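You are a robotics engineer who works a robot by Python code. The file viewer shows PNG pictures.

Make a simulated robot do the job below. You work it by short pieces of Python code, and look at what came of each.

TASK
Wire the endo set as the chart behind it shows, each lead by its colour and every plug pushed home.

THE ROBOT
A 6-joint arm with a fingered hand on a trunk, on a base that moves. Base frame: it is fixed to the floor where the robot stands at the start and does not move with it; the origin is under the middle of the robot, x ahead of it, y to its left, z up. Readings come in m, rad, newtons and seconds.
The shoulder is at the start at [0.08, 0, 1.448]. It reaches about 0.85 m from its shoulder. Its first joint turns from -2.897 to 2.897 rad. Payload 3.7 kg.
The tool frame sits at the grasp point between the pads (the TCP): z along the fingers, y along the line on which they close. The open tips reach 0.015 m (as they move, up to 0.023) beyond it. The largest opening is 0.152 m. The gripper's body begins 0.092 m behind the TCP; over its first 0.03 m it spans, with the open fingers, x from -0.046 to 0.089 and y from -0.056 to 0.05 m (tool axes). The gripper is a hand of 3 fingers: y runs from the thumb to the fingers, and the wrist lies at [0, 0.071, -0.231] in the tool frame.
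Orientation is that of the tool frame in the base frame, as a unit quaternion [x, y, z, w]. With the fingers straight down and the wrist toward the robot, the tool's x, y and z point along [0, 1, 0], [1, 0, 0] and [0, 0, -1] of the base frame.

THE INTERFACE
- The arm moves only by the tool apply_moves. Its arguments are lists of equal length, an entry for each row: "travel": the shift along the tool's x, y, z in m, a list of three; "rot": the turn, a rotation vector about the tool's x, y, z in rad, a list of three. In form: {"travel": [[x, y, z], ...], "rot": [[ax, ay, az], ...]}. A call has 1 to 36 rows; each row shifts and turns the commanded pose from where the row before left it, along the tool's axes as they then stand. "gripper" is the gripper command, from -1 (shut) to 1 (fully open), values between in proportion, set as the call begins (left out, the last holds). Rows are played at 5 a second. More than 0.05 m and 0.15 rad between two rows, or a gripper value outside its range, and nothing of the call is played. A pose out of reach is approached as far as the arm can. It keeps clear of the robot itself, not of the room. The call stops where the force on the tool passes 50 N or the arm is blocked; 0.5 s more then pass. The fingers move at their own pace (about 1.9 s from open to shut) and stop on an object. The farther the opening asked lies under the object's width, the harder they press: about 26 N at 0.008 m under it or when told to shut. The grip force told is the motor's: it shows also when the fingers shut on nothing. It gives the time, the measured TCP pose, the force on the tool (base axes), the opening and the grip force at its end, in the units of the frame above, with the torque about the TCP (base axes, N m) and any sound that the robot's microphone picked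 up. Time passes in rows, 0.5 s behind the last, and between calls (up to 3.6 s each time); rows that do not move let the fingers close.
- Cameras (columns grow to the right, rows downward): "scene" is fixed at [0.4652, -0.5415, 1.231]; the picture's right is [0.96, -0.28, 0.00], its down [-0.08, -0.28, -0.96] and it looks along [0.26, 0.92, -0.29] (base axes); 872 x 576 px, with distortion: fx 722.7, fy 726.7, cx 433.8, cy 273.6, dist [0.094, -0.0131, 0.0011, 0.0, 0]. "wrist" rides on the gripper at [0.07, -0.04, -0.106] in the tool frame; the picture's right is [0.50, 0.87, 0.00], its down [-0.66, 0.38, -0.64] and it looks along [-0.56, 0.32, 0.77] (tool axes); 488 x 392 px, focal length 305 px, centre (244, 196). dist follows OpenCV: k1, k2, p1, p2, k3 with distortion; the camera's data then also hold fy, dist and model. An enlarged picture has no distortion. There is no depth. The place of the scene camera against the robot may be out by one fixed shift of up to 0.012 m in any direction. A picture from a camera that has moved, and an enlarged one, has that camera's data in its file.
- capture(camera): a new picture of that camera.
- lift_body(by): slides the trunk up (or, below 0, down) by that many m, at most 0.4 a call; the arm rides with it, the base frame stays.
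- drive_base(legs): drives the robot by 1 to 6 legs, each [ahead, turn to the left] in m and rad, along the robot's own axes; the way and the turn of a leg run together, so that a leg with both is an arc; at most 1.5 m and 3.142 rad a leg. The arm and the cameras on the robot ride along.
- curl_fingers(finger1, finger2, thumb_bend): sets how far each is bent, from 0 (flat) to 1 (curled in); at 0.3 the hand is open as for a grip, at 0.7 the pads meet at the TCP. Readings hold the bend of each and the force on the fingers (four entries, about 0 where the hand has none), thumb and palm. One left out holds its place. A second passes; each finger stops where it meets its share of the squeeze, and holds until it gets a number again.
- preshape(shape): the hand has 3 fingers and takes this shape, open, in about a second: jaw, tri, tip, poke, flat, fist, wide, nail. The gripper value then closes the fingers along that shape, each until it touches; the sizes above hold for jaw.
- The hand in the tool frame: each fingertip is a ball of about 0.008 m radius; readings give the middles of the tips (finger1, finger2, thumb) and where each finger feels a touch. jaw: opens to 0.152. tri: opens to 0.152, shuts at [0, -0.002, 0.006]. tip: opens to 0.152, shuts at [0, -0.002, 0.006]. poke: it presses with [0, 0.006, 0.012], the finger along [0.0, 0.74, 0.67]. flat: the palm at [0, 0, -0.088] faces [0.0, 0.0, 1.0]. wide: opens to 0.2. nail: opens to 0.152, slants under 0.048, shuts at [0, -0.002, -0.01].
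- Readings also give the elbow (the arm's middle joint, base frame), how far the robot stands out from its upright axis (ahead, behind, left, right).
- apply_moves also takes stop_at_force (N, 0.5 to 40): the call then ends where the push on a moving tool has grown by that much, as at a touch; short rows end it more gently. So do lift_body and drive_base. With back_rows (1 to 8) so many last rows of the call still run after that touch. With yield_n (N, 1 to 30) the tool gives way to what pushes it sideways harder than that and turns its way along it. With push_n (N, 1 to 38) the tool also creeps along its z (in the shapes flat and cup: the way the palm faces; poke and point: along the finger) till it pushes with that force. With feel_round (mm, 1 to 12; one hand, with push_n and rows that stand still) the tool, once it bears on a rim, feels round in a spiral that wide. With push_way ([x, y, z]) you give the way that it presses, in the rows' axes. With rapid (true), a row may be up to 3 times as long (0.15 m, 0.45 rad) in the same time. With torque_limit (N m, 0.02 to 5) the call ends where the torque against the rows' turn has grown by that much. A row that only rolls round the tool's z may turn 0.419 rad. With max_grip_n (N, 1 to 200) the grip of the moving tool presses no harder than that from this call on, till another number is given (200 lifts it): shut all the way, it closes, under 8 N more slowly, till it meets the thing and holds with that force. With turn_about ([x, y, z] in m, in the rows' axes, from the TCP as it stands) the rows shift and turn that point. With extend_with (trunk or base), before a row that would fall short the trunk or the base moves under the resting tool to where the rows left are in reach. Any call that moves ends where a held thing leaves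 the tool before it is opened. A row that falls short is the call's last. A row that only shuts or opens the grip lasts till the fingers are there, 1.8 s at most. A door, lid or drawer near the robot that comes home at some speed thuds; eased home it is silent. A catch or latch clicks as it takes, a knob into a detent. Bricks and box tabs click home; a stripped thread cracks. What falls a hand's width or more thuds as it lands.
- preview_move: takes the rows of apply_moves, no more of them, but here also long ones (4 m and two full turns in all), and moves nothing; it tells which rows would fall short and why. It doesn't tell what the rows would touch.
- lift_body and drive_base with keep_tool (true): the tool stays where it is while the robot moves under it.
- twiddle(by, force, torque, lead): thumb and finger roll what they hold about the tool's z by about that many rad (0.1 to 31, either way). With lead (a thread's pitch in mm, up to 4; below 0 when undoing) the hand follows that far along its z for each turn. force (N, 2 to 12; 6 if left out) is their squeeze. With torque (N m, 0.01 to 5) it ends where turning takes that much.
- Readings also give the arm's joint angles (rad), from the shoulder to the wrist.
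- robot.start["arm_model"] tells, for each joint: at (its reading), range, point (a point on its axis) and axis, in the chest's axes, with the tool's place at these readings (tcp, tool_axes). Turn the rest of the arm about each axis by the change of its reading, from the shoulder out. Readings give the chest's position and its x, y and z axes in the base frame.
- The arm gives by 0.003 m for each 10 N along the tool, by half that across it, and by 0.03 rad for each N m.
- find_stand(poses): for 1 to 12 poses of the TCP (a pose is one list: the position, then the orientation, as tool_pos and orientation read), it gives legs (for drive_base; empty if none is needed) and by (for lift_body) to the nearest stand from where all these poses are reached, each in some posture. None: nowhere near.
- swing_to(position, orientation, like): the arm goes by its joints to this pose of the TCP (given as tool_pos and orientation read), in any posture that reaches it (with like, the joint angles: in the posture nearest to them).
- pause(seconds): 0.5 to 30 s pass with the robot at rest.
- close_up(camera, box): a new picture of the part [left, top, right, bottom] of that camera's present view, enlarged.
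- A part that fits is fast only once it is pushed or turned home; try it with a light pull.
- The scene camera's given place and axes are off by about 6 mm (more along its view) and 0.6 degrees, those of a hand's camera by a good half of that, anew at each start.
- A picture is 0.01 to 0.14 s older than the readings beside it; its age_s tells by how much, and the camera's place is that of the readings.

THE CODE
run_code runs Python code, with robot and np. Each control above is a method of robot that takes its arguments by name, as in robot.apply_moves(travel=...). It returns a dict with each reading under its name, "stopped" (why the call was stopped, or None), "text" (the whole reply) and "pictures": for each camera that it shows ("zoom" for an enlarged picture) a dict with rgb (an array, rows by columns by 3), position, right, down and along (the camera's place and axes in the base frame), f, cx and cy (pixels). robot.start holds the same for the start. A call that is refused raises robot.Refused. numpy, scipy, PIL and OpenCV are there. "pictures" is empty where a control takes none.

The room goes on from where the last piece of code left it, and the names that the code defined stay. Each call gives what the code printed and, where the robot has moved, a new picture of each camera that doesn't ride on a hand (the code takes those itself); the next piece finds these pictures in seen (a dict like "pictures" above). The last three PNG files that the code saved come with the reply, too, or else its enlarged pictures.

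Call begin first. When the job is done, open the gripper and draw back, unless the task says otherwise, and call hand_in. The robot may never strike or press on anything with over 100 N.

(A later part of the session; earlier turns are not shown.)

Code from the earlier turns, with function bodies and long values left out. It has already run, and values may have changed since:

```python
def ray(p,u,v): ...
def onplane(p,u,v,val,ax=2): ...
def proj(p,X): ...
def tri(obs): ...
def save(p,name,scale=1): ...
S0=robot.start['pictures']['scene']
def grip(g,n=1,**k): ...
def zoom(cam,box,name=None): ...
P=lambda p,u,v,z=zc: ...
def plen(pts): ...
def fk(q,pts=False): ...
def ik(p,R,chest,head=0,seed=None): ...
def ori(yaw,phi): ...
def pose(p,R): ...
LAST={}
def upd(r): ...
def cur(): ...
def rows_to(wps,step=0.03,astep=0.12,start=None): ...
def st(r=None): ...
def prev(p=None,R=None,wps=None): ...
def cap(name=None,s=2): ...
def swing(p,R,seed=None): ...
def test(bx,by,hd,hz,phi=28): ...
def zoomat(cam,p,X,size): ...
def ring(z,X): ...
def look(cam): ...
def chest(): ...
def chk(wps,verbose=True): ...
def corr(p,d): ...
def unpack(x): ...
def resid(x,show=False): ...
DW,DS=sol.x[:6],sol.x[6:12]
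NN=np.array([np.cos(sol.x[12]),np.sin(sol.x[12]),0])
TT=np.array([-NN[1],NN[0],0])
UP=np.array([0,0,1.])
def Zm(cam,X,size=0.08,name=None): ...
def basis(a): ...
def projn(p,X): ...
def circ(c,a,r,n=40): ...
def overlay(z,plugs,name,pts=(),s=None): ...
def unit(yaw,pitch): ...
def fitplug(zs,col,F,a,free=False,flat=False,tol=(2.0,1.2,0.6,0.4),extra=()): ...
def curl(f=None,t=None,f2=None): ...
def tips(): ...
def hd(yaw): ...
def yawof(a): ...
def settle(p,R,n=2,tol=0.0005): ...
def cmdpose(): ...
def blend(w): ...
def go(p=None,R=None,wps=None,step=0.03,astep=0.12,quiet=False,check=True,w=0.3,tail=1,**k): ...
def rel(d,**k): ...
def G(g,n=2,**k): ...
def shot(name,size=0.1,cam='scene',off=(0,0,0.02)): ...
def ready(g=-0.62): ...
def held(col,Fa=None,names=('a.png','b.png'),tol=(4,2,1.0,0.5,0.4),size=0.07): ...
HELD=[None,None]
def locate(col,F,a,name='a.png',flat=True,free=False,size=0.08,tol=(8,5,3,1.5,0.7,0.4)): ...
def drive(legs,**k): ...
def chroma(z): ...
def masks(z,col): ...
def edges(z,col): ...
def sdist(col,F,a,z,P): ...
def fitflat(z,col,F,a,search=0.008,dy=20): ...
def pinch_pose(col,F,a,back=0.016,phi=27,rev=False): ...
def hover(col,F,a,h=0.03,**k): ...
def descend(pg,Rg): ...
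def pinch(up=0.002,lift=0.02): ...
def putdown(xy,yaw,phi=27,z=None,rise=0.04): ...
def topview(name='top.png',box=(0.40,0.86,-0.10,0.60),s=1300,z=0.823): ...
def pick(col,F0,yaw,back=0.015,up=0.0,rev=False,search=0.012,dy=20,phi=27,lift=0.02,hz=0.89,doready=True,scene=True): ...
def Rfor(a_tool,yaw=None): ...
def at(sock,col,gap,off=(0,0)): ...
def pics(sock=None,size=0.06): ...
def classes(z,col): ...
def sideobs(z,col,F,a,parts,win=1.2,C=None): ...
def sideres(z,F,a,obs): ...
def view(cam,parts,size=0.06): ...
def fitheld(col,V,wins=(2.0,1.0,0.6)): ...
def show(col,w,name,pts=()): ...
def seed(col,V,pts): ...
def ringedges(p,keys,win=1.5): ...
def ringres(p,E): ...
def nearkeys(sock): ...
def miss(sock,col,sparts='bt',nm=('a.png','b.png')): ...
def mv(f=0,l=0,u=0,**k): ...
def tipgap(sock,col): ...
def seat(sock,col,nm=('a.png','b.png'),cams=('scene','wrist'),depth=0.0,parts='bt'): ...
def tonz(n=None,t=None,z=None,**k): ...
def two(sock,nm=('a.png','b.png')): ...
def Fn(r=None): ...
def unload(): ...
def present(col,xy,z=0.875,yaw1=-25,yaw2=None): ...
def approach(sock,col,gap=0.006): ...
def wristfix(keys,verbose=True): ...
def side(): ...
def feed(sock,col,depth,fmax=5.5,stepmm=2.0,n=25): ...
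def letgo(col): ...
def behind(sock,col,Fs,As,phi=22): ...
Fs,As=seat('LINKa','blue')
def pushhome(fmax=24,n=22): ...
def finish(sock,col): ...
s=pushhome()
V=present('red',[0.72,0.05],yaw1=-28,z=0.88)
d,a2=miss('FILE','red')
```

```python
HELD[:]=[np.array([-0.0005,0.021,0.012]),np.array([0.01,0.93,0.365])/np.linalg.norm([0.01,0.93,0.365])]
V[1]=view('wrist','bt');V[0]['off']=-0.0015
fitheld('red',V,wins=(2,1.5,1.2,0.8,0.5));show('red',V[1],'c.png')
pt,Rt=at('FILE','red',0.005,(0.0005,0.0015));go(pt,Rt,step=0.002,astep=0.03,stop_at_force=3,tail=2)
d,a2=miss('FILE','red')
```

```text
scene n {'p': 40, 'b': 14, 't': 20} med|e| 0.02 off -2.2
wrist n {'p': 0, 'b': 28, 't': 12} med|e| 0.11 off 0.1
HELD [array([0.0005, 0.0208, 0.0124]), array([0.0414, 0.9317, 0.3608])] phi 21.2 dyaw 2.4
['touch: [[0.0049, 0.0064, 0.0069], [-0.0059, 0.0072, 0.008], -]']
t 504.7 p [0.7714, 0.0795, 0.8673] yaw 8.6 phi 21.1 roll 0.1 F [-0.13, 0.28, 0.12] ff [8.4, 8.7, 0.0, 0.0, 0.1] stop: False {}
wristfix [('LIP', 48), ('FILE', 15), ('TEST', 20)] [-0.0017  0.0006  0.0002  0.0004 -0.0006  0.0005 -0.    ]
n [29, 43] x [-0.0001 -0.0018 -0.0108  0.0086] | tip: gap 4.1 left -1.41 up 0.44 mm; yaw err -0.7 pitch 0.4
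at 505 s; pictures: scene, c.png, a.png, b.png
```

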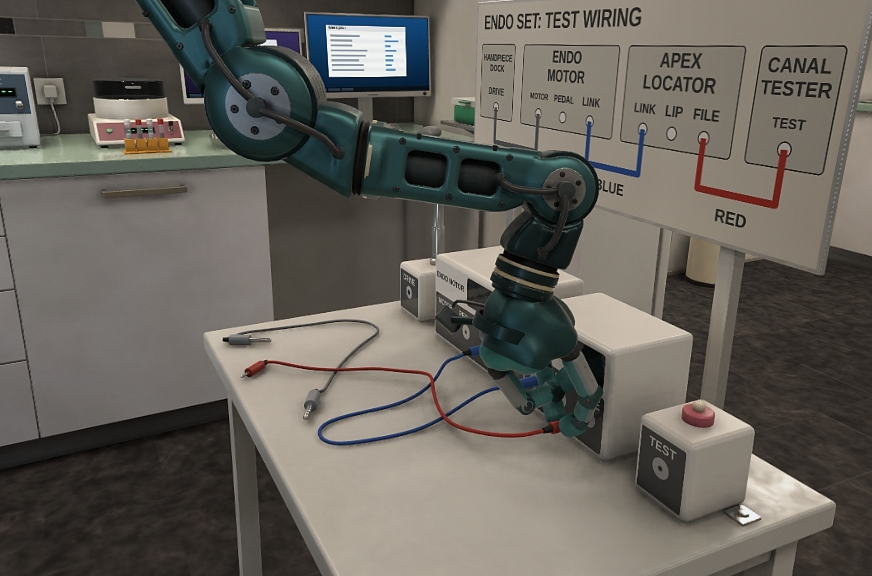

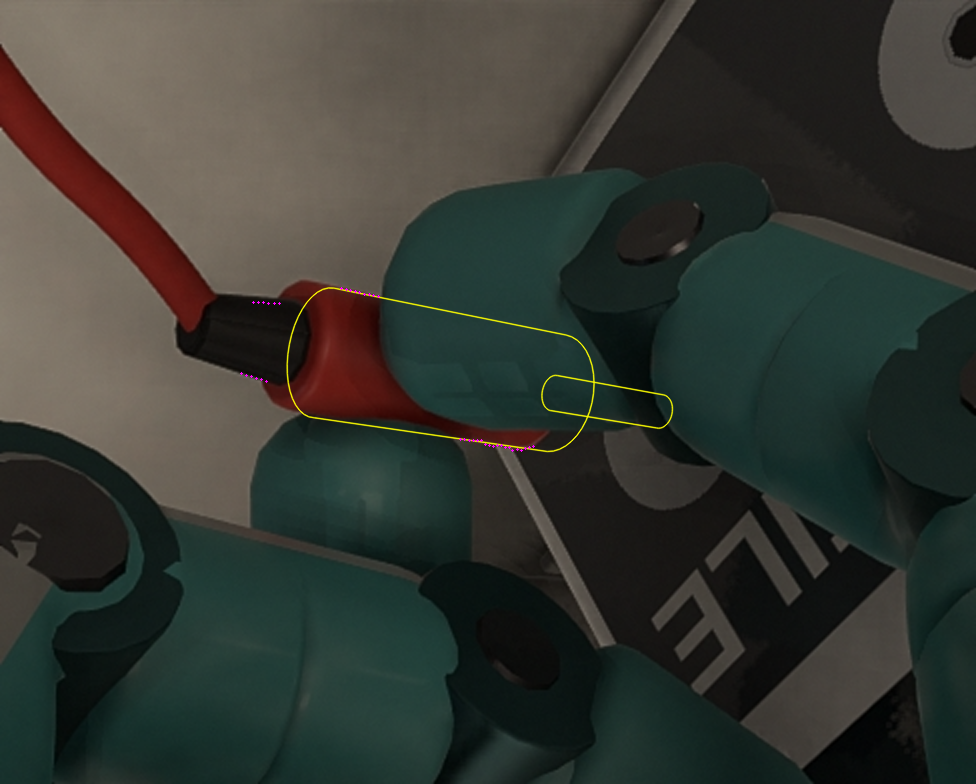

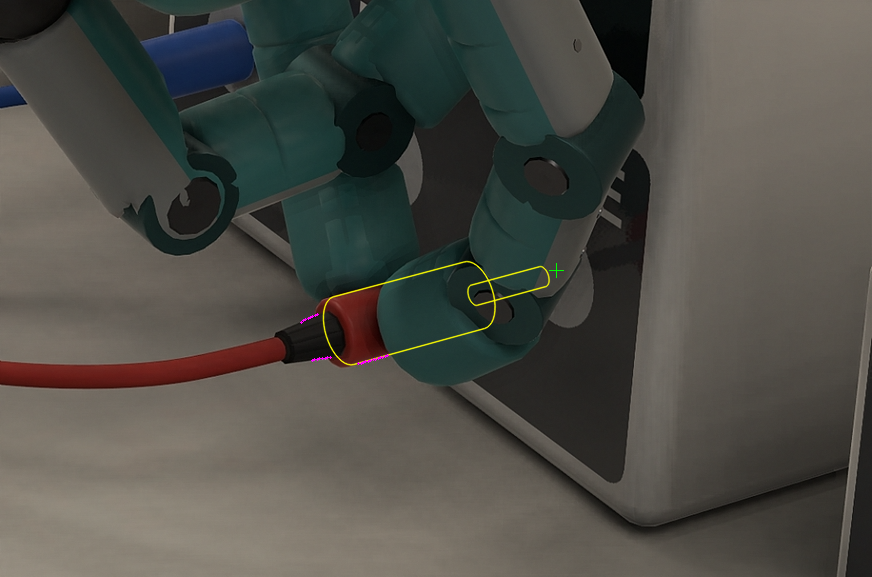

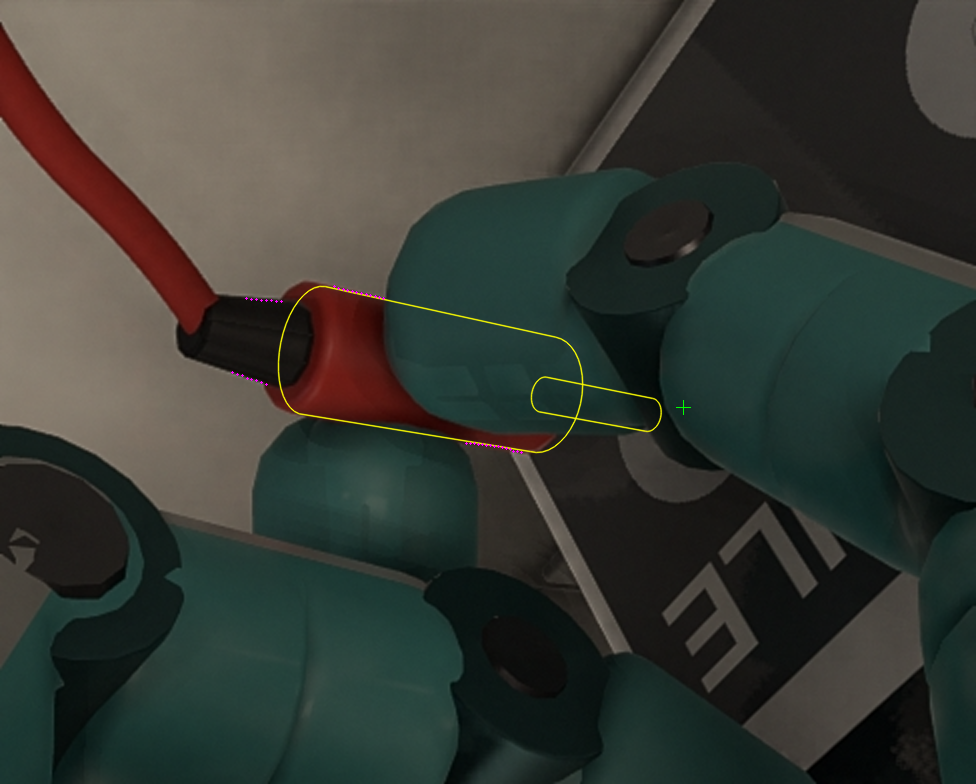

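```python
HELD[0]=HELD[0]-HELD[1]*0.0012
def align(sock,col,n=3,tol=0.0005):
    for i in range(n):
        d,a2=miss(sock,col)
        if np.hypot(d@TT,d@UP)<tol: break
        mv(0.8 if -d@NN>0.003 else 0,-d@TT*800,-d@UP*800,tail=2)
    return d
mv(1,1.3,-0.2,tail=2);d=align('FILE','red')
feed('FILE','red',10.5)
d,a2=miss('FILE','red')
```

```text
pos n,t,z 771.3 -66.6 866.1 F n,t,z 0.2 -0.0 -0.4 ff [8.4, 8.7, 0.0] ['touch: [[0.0049, 0.0061, 0.0069], [-0.0066, 0.0063, 0.0084], -]']
wristfix [('LIP', 48), ('FILE', 17), ('TEST', 24)] [-0.001   0.0008  0.     -0.0016 -0.0004 -0.0005 -0.    ]
n [37, 50] x [-0.0015 -0.0016 -0.011   0.0152] | tip: gap 5.9 left -0.42 up 0.45 mm; yaw err -0.8 pitch 0.8
pos n,t,z 774.2 -68.3 866.0 F n,t,z -0.4 0.3 -0.1 ff [8.3, 8.6, 0.0] ['touch: [[0.0043, 0.0062, 0.0068], [-0.006, 0.0074, 0.0079], -]']
wristfix [('LIP', 48), ('FILE', 17), ('TEST', 28)] [-0.0005  0.0007 -0.0004  0.0004 -0.      0.0004 -0.    ]
n [33, 47] x [-0.0003 -0.0017 -0.0098  0.0217] | tip: gap 2.9 left -0.11 up 0.59 mm; yaw err -0.7 pitch 1.2
pos n,t,z 773.3 -67.7 865.4 F n,t,z 0.2 0.5 -0.2 ff [8.4, 8.7, 0.1] ['touch: [[0.0055, 0.0053, 0.0069], [-0.0056, 0.0069, 0.0075], -]']
wristfix [('LIP', 48), ('FILE', 18), ('TEST', 27)] [-0.0001 -0.001   0.0009  0.0007 -0.     -0.0004 -0.    ]
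n [33, 46] x [-0.0016 -0.0004 -0.0131  0.0179] | tip: gap 2.9 left -0.30 up -0.77 mm; yaw err -0.8 pitch 0.9
pos n,t,z 771.7 -68.1 866.7 F n,t,z -0.4 -0.2 -0.0 ff [8.5, 8.7, 0.0] ['touch: [[0.0055, 0.0058, 0.0064], [-0.0063, 0.0068, 0.0085], -]']
pos n,t,z 775.7 -68.4 864.5 F n,t,z -0.2 0.1 -0.4 ff [8.4, 8.7, 0.0] ['touch: [[0.0044, 0.0059, 0.0078], [-0.0061, 0.0067, 0.0084], -]']
    gap 0.8
pos n,t,z 776.5 -68.1 866.0 F n,t,z -0.1 0.1 0.0 ff [8.4, 8.6, 0.1] ['touch: [[0.0056, 0.0063, 0.0071], [-0.006, 0.007, 0.0084], -]']
    gap -0.1
pos n,t,z 777.7 -67.7 865.5 F n,t,z 0.0 0.3 0.1 ff [8.6, 8.7, 0.1] ['touch: [[0.0043, 0.0055, 0.0075], [-0.0054, 0.0069, 0.008], -]']
    gap -1.3
pos n,t,z 779.9 -66.7 865.1 F n,t,z -1.5 0.5 -0.6 ff [9.2, 9.0, 0.0] ['touch: [[0.0048, 0.0059, 0.0073], [-0.0062, 0.0061, 0.0063], -]']
    gap -3.4
pos n,t,z 781.2 -67.4 866.7 F n,t,z -3.0 0.6 -0.3 ff [9.8, 9.5, 0.0] ['touch: [[0.005, 0.0066, 0.0089], [-0.0059, 0.0068, 0.0078], -]']
    gap -4.7
pos n,t,z 782.4 -67.2 865.3 F n,t,z -4.4 0.1 -0.1 ff [9.7, 9.6, 0.0] ['touch: [[0.0045, 0.0071, 0.0074], [-0.0055, 0.0075, 0.0081], -]']
    gap -6.0
pos n,t,z 784.7 -68.0 865.5 F n,t,z -3.9 -0.0 0.5 ff [9.6, 9.9, 0.0] ['touch: [[0.0054, 0.0052, 0.0076], [-0.0058, 0.007, 0.0088], -]']
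    gap -8.3
pos n,t,z 784.6 -67.0 865.1 F n,t,z -5.5 0.8 0.4 ff [11.0, 10.8, 0.0] ['touch: [[0.005, 0.0064, 0.0083], [-0.0059, 0.0072, 0.0079], -]']
    gap -8.2
wristfix [('LIP', 48), ('FILE', 7), ('TEST', 48)] [-0.0008 -0.0011 -0.0004  0.0002 -0.0002  0.0001 -0.    ]
n [36, 51] x [-0.0027 -0.0012 -0.0121  0.0536] | tip: gap -7.1 left -0.27 up 0.03 mm; yaw err -0.8 pitch 2.9
at 519 s; pictures: scene, a.png, b.png
```

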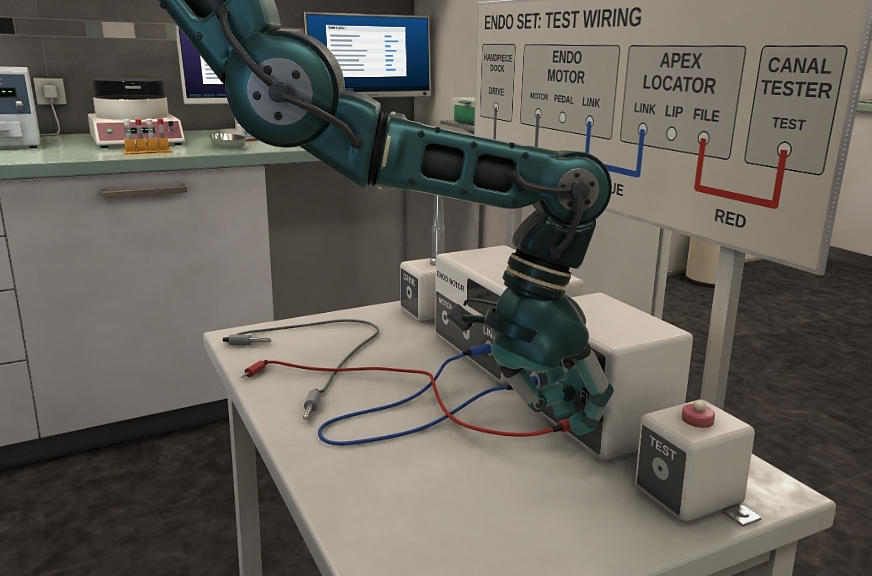

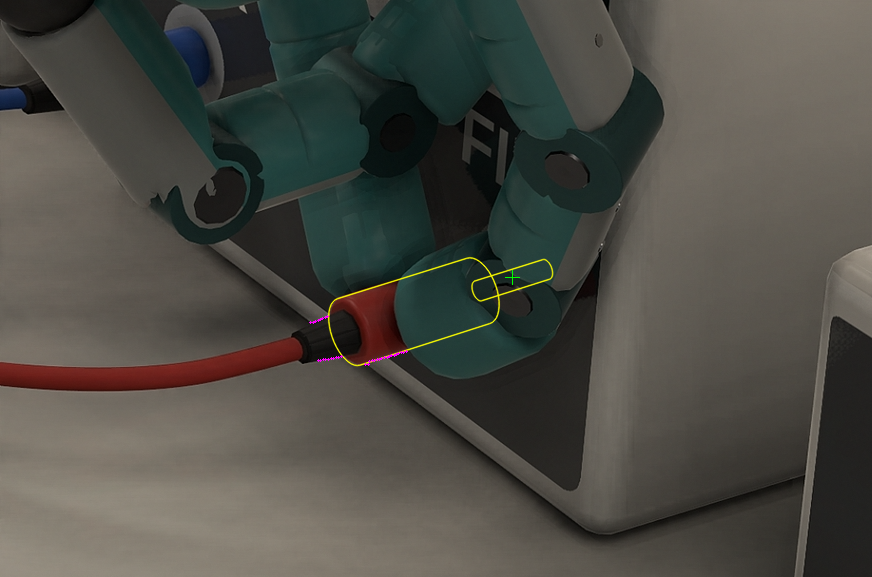

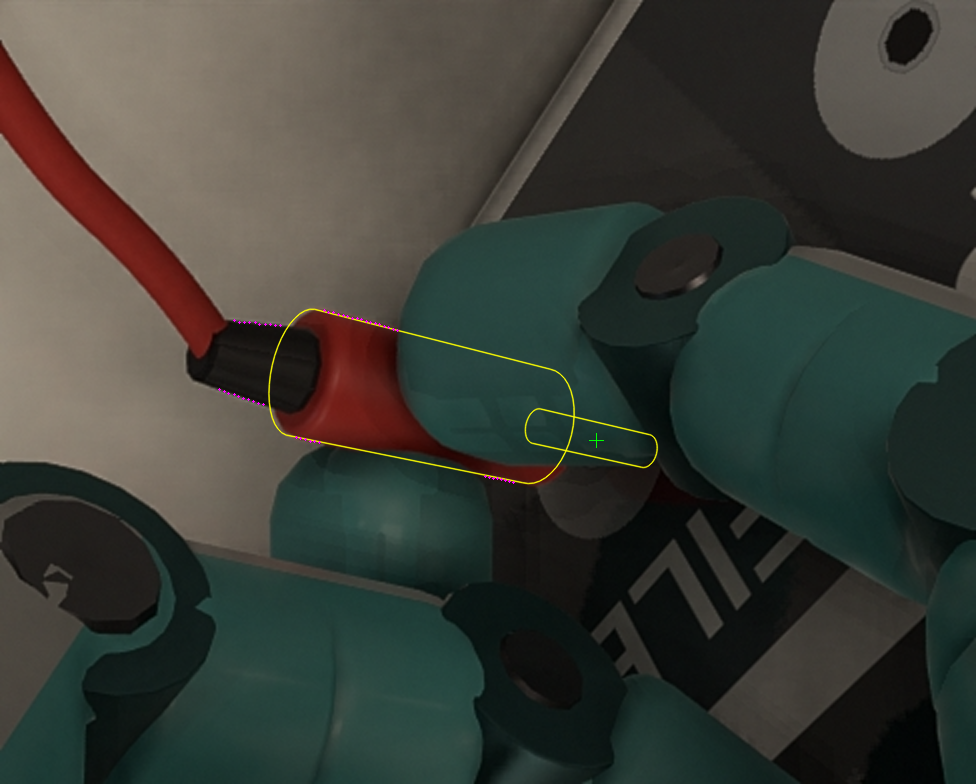

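```python
mv(0,0,1.2,tail=4);mv(1.5,0,0.5,tail=4)
letgo('red');Fs,As=seat('FILE','red')
```

```text
pos n,t,z 784.6 -65.2 867.0 F n,t,z -4.8 0.6 -0.6 ff [11.0, 10.8, 0.0] ['touch: [[0.0052, 0.0074, 0.0078], [-0.0055, 0.0063, 0.0081], -]']
pos n,t,z 786.4 -67.2 867.2 F n,t,z -6.1 0.6 -0.4 ff [11.4, 11.1, 0.0] ['touch: [[0.005, 0.0075, 0.008], [-0.0056, 0.0076, 0.0087], -]']
pos n,t,z 786.3 -67.3 867.2 F n,t,z -1.0 0.2 -0.3 ff [9.6, 9.8, 0.0] ['touch: [[0.0046, 0.0063, 0.0085], [-0.0053, 0.0072, 0.0084], -]']
curl [0.65, 0.65, 1.0] [[0.0161, 0.0087, 0.0066], [-0.0156, 0.0088, 0.006], [-0.0004, 0.0287, -0.0398]] ff [0.0, 0.1, 0.0, 0.0, 0.0, 0.0] gf 0.1 F [-0.4, 0.2, -0.6] []
pos n,t,z 773.0 -67.1 867.1 F n,t,z -0.4 -0.8 -0.1 ff [0.1, 0.1, 0.0] []
FILE body gap 5.7 mm yaw -0.3 pitch 0.7 n [38, 124]
at 526 s; pictures: scene, a.png, b.png
```

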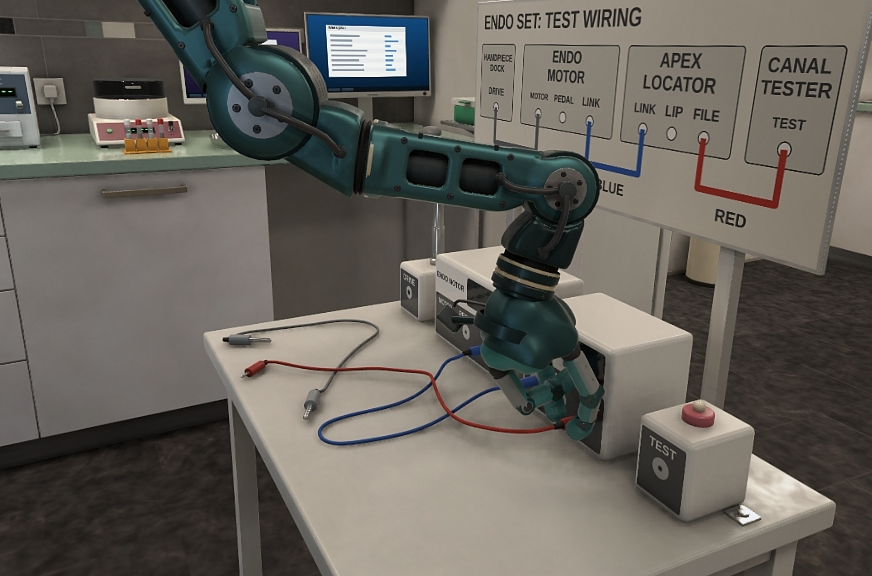

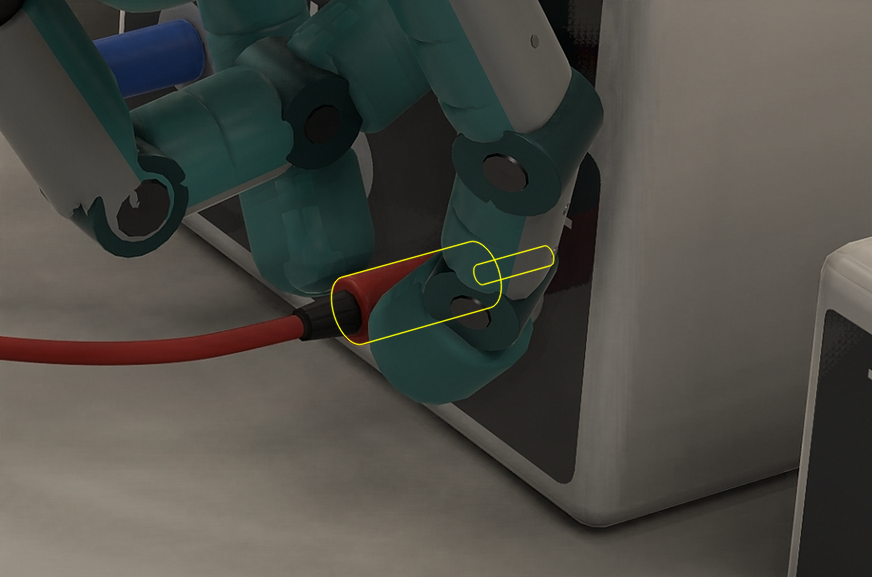

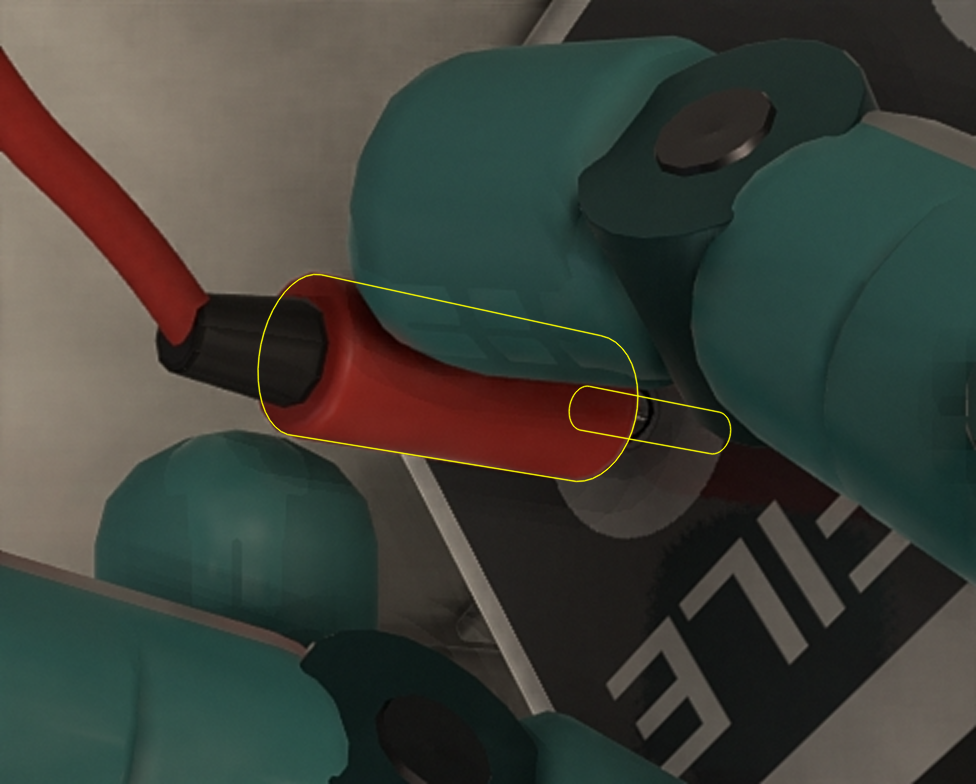

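```python
behind('FILE','red',Fs,As);upd(robot.pause(seconds=0.6))
s=pushhome();print('snapped',s)
if s: finish('FILE','red')
else: two('FILE')
```

```text
t 527.7 p [0.7625, 0.0765, 0.8657] yaw 10.9 phi 22.1 roll -0.1 F [-0.18, 0.04, -0.28] ff [0.1, 0.1, 0.0, 0.0, 0.0] stop: None {}
curl [0.67, 0.68, 1.0] [[0.0109, 0.0065, 0.007], [-0.011, 0.0058, 0.0058], [-0.0004, 0.0287, -0.0398]] ff [0.1, 0.0, 0.0, 0.1, 0.1, 0.0] gf 0.3 F [1.3, 0.2, -0.4] []
curl [0.69, 0.69, 1.0] [[0.009, 0.0045, 0.0073], [-0.0097, 0.0052, 0.006], [0.0001, 0.0292, -0.0423]] ff [5.0, 6.4, 0.0, 0.0, 0.0, 0.0] gf 5.7 F [1.8, 0.1, 1.2] ['touch: [[0.0035, 0.0062, 0.0091], [-0.0023, 0.0049, 0.0082], -]']
pos n,t,z 764.1 -69.5 864.7 F n,t,z -0.8 1.0 0.3 ff [5.7, 7.2, 0.0] ['touch: [[0.0031, 0.0059, 0.0077], [-0.0027, 0.0052, 0.0082], -]']
pos n,t,z 764.7 -69.3 864.7 F n,t,z -4.0 0.2 0.2 ff [6.6, 8.8, 0.0] ['touch: [[0.0032, 0.0057, 0.0078], [-0.0037, 0.0052, 0.0082], -]']
pos n,t,z 766.6 -68.7 865.5 F n,t,z -6.7 -0.0 0.3 ff [6.1, 8.1, 0.1] ['touch: [[0.0045, 0.0067, 0.0077], [-0.0019, 0.0048, 0.0077], -]']
pos n,t,z 766.8 -70.0 865.6 F n,t,z -8.8 0.3 -0.2 ff [6.9, 8.8, 0.1] ['touch: [[0.0047, 0.0062, 0.0086], [-0.0022, 0.0054, 0.0081], -]']
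pos n,t,z 766.6 -70.0 865.2 F n,t,z -9.5 0.1 0.2 ff [7.6, 9.0, 0.0] ['touch: [[0.0045, 0.0065, 0.0083], [-0.0021, 0.0049, 0.0071], -]']
pos n,t,z 768.8 -68.4 866.8 F n,t,z -10.0 0.5 0.5 ff [9.3, 9.4, 0.0] ['touch: [[0.0025, 0.0055, 0.01], [-0.0036, 0.0075, 0.0102], -]']
pos n,t,z 769.1 -69.0 866.5 F n,t,z -11.5 1.2 2.3 ff [12.5, 10.8, 0.0] ['touch: [[0.004, 0.0073, 0.0097], [-0.0039, 0.0063, 0.0097], -]']
pos n,t,z 769.2 -68.3 867.0 F n,t,z -11.2 0.3 0.9 ff [11.2, 10.3, 0.0] ['touch: [[0.0041, 0.0066, 0.0099], [-0.0045, 0.0065, 0.0099], -]']
pos n,t,z 774.0 -68.3 867.4 F n,t,z -9.0 0.6 -0.2 ff [11.2, 8.9, 0.0] ['touch: [[0.0042, 0.0077, 0.0106], [-0.0042, 0.0059, 0.0107], -]', 'heard: snap']
snapped True
pos n,t,z 774.4 -68.1 867.3 F n,t,z -11.8 0.4 0.7 ff [12.2, 10.5, 0.0] ['touch: [[0.0042, 0.0066, 0.0106], [-0.004, 0.007, 0.0106], -]']
pos n,t,z 774.4 -67.5 867.0 F n,t,z -15.3 0.5 1.3 ff [14.0, 13.0, 0.0] ['touch: [[0.0038, 0.0082, 0.0108], [-0.0045, 0.0086, 0.0103], -]']
pos n,t,z 773.6 -68.6 868.2 F n,t,z -4.7 1.6 2.2 ff [10.2, 7.4, 0.0] ['touch: [[0.0052, 0.0074, 0.0121], [-0.0034, 0.0052, 0.0099], -]']
pos n,t,z 773.1 -68.9 868.1 F n,t,z -0.6 1.6 2.3 ff [7.6, 5.5, 0.0] ['touch: [[0.0038, 0.0068, 0.0124], [-0.0024, 0.0056, 0.0096], -]']
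curl [0.63, 0.63, 1.0] [[0.019, 0.011, 0.0071], [-0.018, 0.01, 0.007], [0.0, 0.029, -0.04]] ff [0.0, 0.1, 0.1, 0.0, 0.0, 0.1] gf 0.0 F [0.0, -0.6, -0.5] []
pos n,t,z 761.8 -69.1 877.7 F n,t,z 0.2 0.5 -0.9 ff [0.0, 0.1, 0.0] []
pos n,t,z 748.5 -69.1 902.3 F n,t,z -0.4 -0.4 0.4 ff [0.0, 0.1, 0.0] []
FILE body gap -0.0 mm yaw -1.2 pitch 2.7 n [183]
at 553 s; pictures: scene, a.png
```

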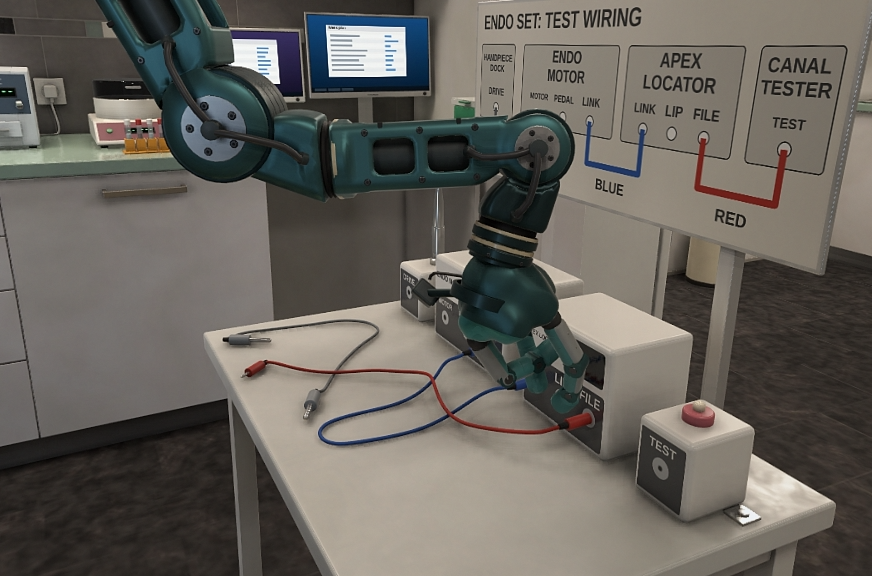

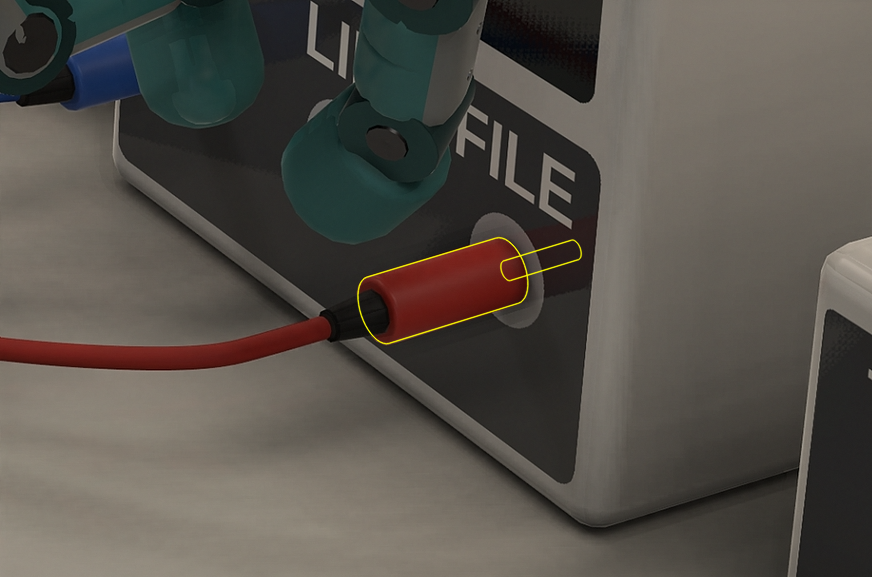

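```python
def unload():
    for i in range(5):
        f=Fn()
        if f[0]>-3 and abs(f[2])<1.2: break
        mv(max(-5,min(0,(f[0]+1.5)*0.68)),np.clip(f[1]*0.3,-.6,.6),np.clip(f[2]*0.35,-.8,.8),step=0.002,tail=3)
go([0.70,0.10,0.93],ori(-10,36),quiet=True)
drive([[-0.20,0]])
zs=Zm('scene',[0.475,0.36,0.827],0.08);R1=fitflat(zs,'red',onplane(corr(S0,DS),248,373,0.8268),hd(-133),search=0.012);overlay(zs,[('red',*R1)],'a.png')
pg,Rg=pinch_pose('red',*R1,phi=29);chk([([0.52,0.3,0.92],ori(-90,33)),(pg+[0,0,0.07],Rg),(pg,Rg)])
topview()
```

```text
t 556.7 p [0.5002, 0.0602, 0.9312] yaw -9.8 phi 36.1 roll 0.0 F [-0.2, 0.1, -0.4] ff [0.1, 0.0, 0.0, 0.1, 0.0] stop: None {}
[0.0614, 0.1306, 1.474] [0.0665, 0.1316, 0.198]
numpy/_core/fromnumeric.py:3860: RuntimeWarning: Mean of empty slice.
  return _methods._mean(a, axis=axis, dtype=dtype,
numpy/_core/_methods.py:144: RuntimeWarning: invalid value encountered in scalar divide
  ret = ret.dtype.type(ret / rcount)
flat red [0.4811 0.3503 0.8268] yaw -153.0 n 0 rms nan
chk err 0.0311 end [-0.28  0.79  0.06  0.15 -0.61  3.  ] min q5 -1.87 min elbow 0.03
at 557 s; pictures: scene, a.png, top.png
```

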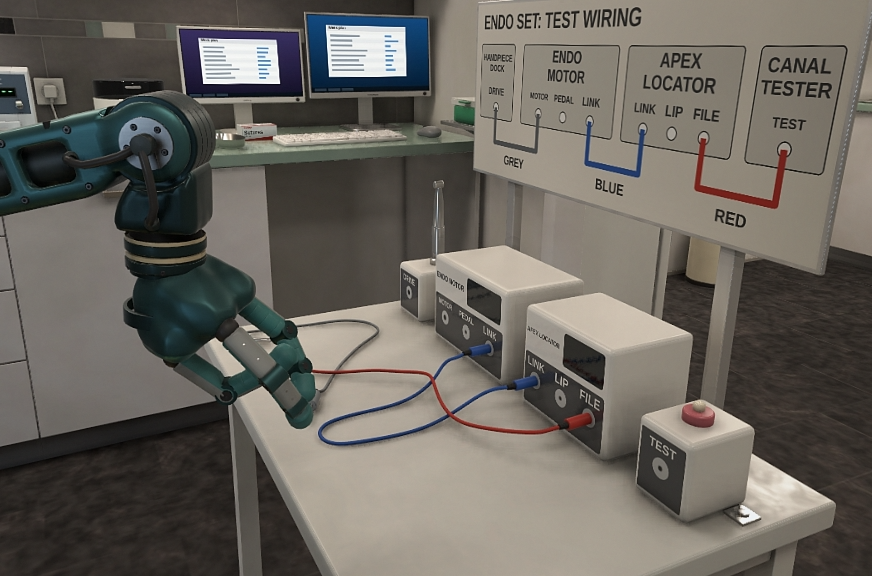

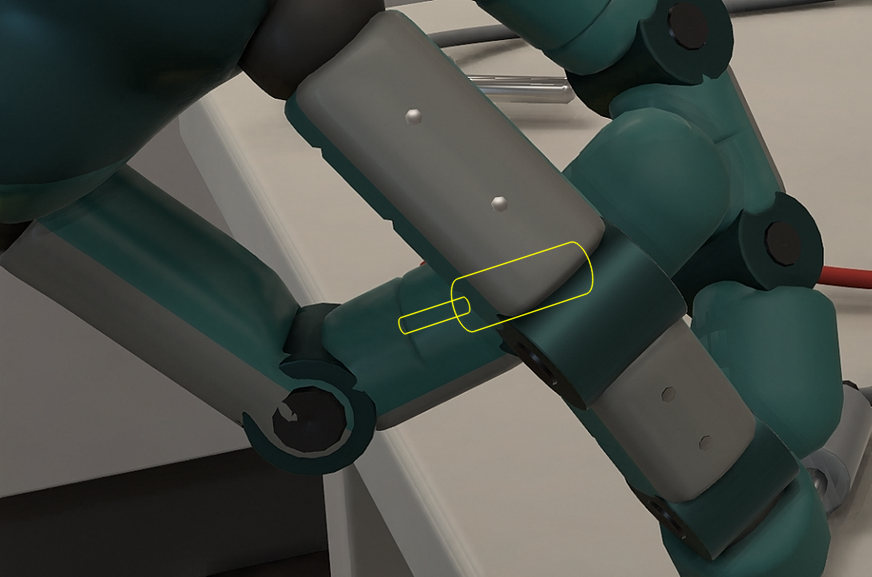

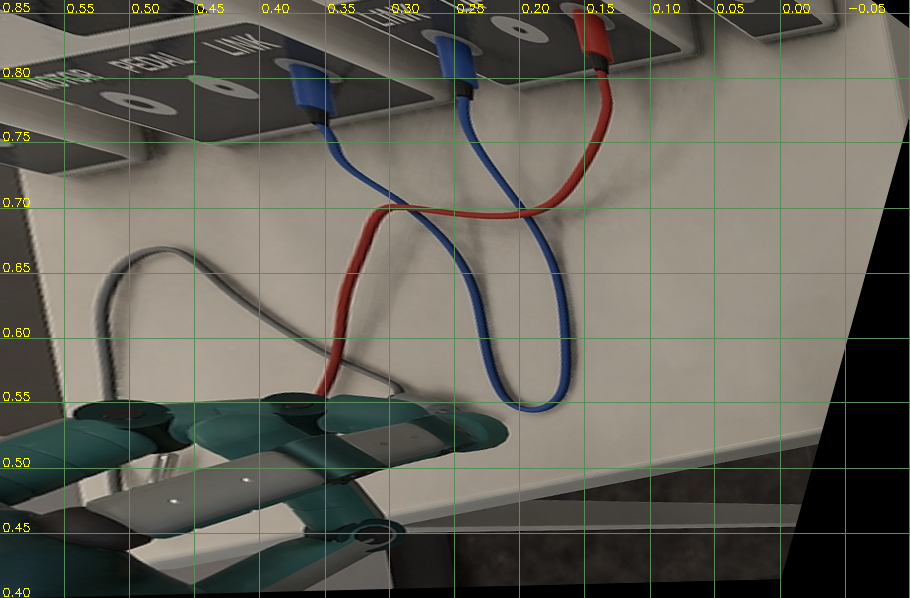

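```python
go([0.56,0.25,0.93],ori(-85,35),quiet=True)
r=upd(robot.lift_body(by=-0.06,keep_tool=True));blend(1.0);st();print(LAST['chest position'],LAST['joint angles'])
zs=Zm('scene',[0.475,0.36,0.827],0.08);R1=fitflat(zs,'red',onplane(corr(S0,DS),248,373,0.8268),hd(-133),search=0.012);overlay(zs,[('red',*R1)],'a.png')
pg,Rg=pinch_pose('red',*R1,phi=29);chk([(pg+[0,0,0.07],Rg),(pg,Rg)]);cap('b.png')
```

```text
t 561.0 p [0.563, 0.2489, 0.9292] yaw -85.1 phi 34.8 roll -0.1 F [-0.4, 0.3, -0.1] ff [0.0, 0.0, 0.0, 0.0, 0.1] stop: None {}
[0.0646, 0.1323, 1.4162] [-0.204, 0.475, 0.0, 1.346, 0.089, -1.792, 1.908]
flat red [0.4764 0.3625 0.8268] yaw -131.1 n 132 rms 0.11
chk err 0.0000 end [-0.41  0.58  0.76  0.05 -1.15  2.89] min q5 -1.72 min elbow 0.76
at 561 s; pictures: scene, a.png, b.png
```

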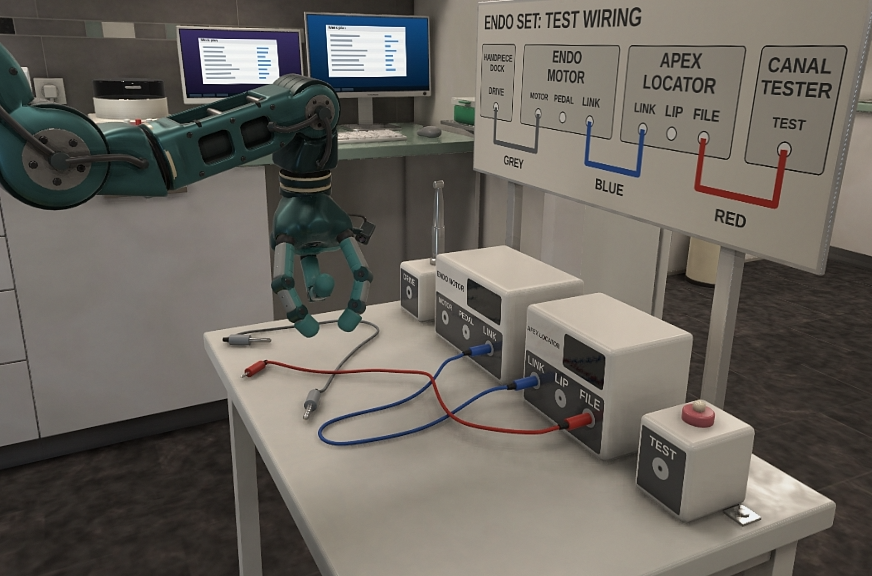

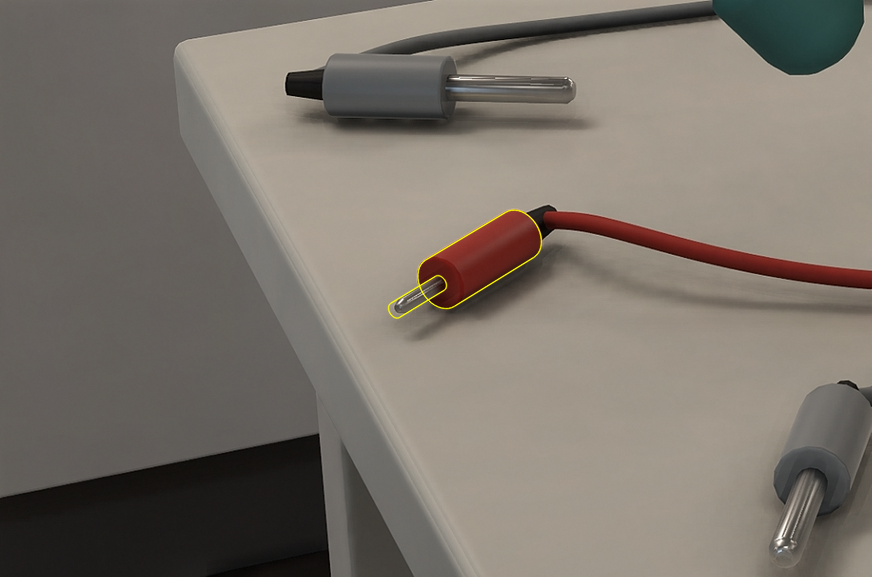

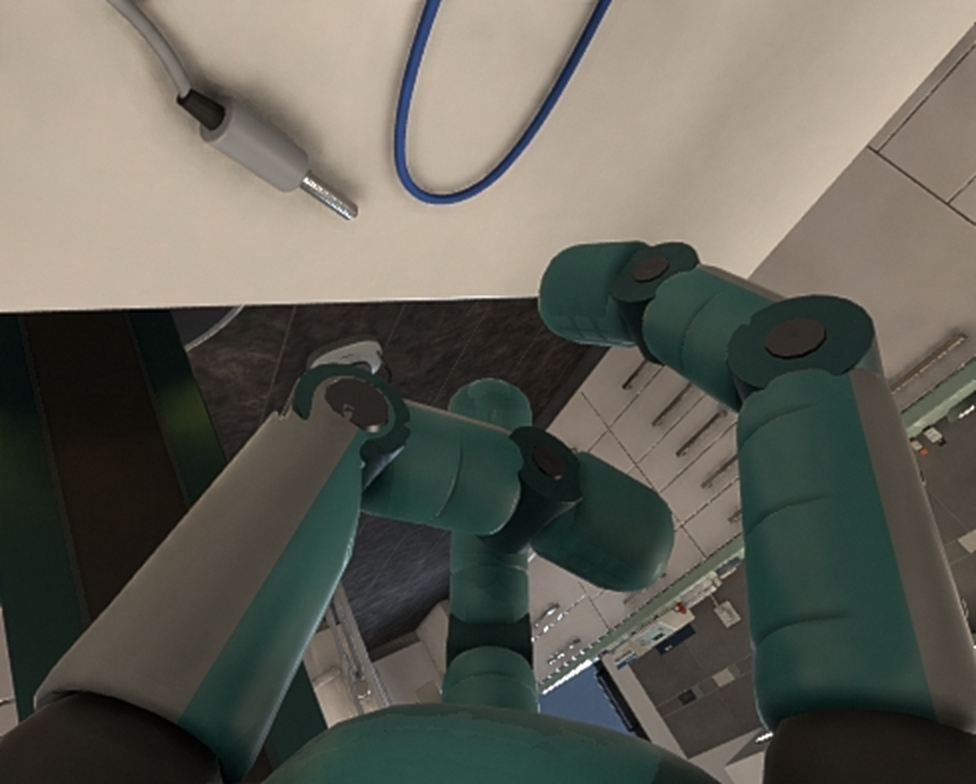

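```python
r=pick('red',R1[0],yawof(R1[1]),back=0.017,up=0.0006,lift=0.03,phi=29,search=0.004,dy=5)
go(wps=[([0.495,0.365,0.915],ori(-128,31)),([0.49,0.28,0.925],ori(-112,33)),([0.50,0.14,0.925],ori(-90,34)),([0.52,0.02,0.92],ori(-65,34)),([0.55,-0.08,0.90],ori(-45,33))],step=0.015,astep=0.07)
topview('b.png');print(LAST['joint angles'])
```

```text
flat red [0.4764 0.3625 0.8268] yaw -131.0 n 132 rms 0.10
grip -0.74 0.0207 [0.71, 0.71, 0.56] [[0.0149, 0.009, -0.01], [-0.0157, 0.0092, -0.0103], [-0.0001, -0.0188, -0.0096]] ff [0.0, 0.1, 0.1, 0.0, 0.0, 0.1] gf 0.0 F [-0.6, 0.2, -0.8] []
curl [0.71, 0.71, 1.0] [[0.0159, 0.0094, -0.0106], [-0.0157, 0.0092, -0.0103], [0.0003, 0.0289, -0.042]] ff [0.1, 0.0, 0.0, 0.0, 0.0, 0.1] gf 0.0 F [0.7, 0.5, -0.1] []
flat red [0.4771 0.3614 0.8268] yaw -130.9 n 160 rms 0.07
diff [ 0.0006 -0.0011  0.    ]
['touch: [-, [-0.0123, 0.002, -0.0022], -]', "stopped in row 14: the force on the tool changed by as much as was asked; the commanded pose now lies on the row's line, as far along as the tool got"]
t 575.7 p [0.4893, 0.3766, 0.8175] yaw -131.0 phi 28.7 roll -0.1 F [-0.4, -0.6, 0.6] ff [0.2, 0.5, 0.0, 0.0, 0.1] stop: True {}
down z 0.8175 expected 0.8172800687235315 tips z [0.8313 0.831 ]
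curl [0.7, 0.7, 1.0] [[0.0111, 0.0068, -0.0008], [-0.0108, 0.0075, -0.0014], [0.0001, 0.0294, -0.0421]] ff [17.2, 16.6, 0.0, 0.0, 0.1, 0.0] gf 17.1 F [-0.7, 2.5, 21.4] ['touch: [[0.008, 0.0035, 0.0062], [-0.009, 0.003, 0.0061], -]']
lifted [[0.0111, 0.0059, 0.0006], [-0.0114, 0.0065, 0.0013]] [8.5, 8.7] [[0.0061, 0.0067, 0.0062], [-0.005, 0.007, 0.0069], None]
['touch: [[0.0057, 0.0071, 0.0066], [-0.0045, 0.0065, 0.0075], -]']
['touch: [[0.0056, 0.007, 0.0068], [-0.005, 0.0067, 0.0067], -]']
t 588.6 p [0.5489, -0.0798, 0.9016] yaw -45.4 phi 33.0 roll -0.4 F [0.1, 0.8, -0.5] ff [8.4, 8.5, 0.0, 0.0, 0.0] stop: False {}
[0.661, 0.319, 0.0, 1.499, 0.037, -1.937, 0.34]
at 589 s; pictures: scene, a.png, b.png
```

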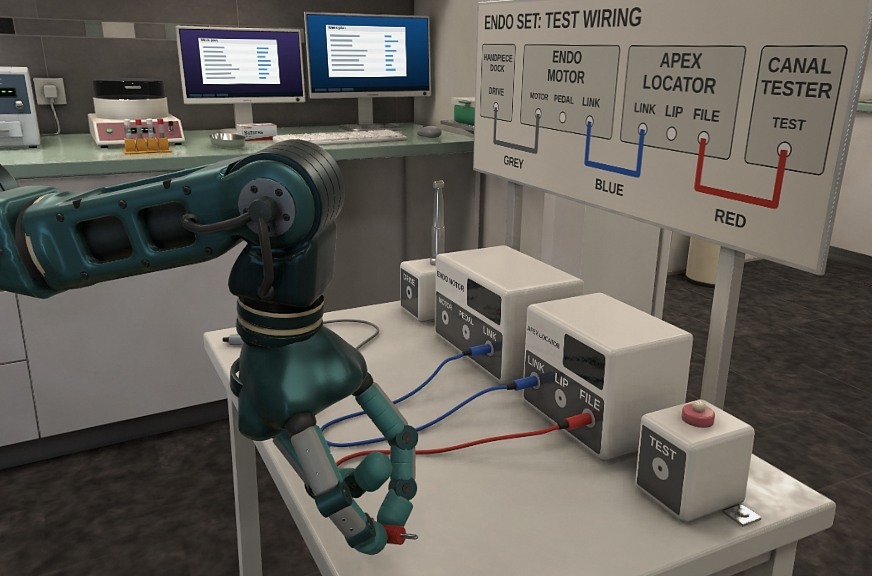

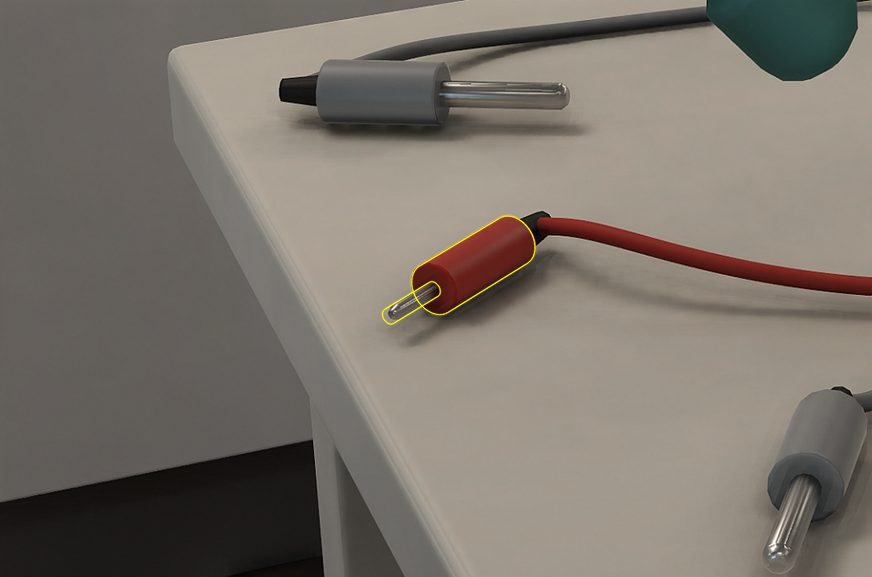

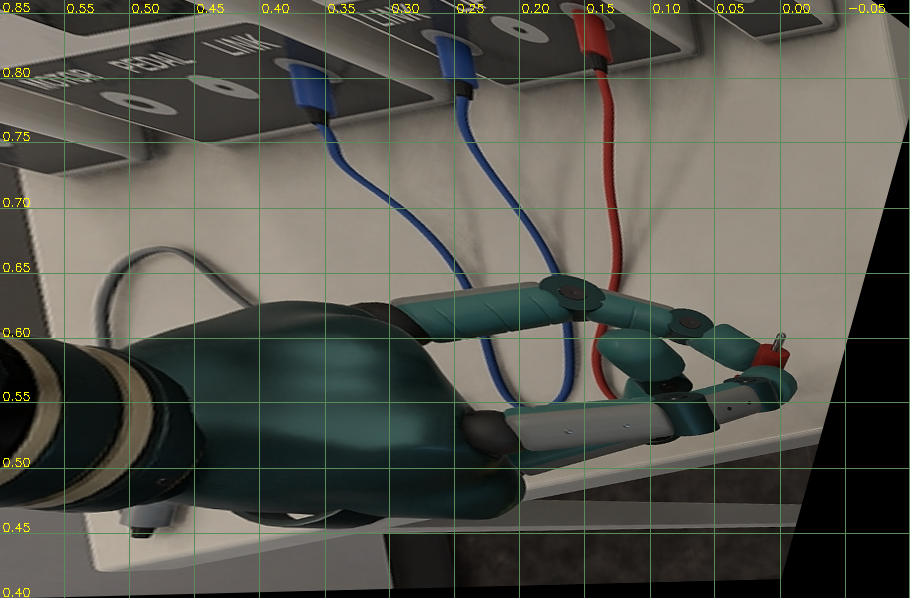

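```python
drive([[0.15,0]])
r=upd(robot.lift_body(by=0.035,keep_tool=True));blend(1.0)
drive([[0.085,0]],keep_tool=True);print(LAST['finger forces'],LAST['joint angles'])
HELD[:]=[np.array([0,0.020,0.012]),np.array([0.0,0.93,0.365])/np.linalg.norm([0.0,0.93,0.365])]
V=present('red',[0.745,-0.035],yaw1=-30,z=0.875)
```

```text
t 590.4 p [0.6994, -0.0501, 0.9002] yaw -44.7 phi 33.0 roll 0.1 F [0.7, -0.2, 0.1] ff [8.4, 8.5, 0.0, 0.1, 0.0] stop: None {}
[0.2139, 0.1617, 1.4149] [0.2094, 0.1635, 0.205]
t 594.0 p [0.696, -0.0505, 0.9013] yaw -44.8 phi 32.9 roll 0.0 F [0.0, -0.8, -0.7] ff [8.5, 8.4, 0.0, 0.0, 0.0] stop: None {}
[0.2939, 0.1768, 1.4485] [0.2924, 0.1777, 0.198]
[8.5, 8.4, 0.0, 0.0, 0.0, 0.0] [0.82, 0.12, 0.0, 1.655, 0.023, -1.895, 0.168]
at 596 s; pictures: scene, a.png, b.png
```

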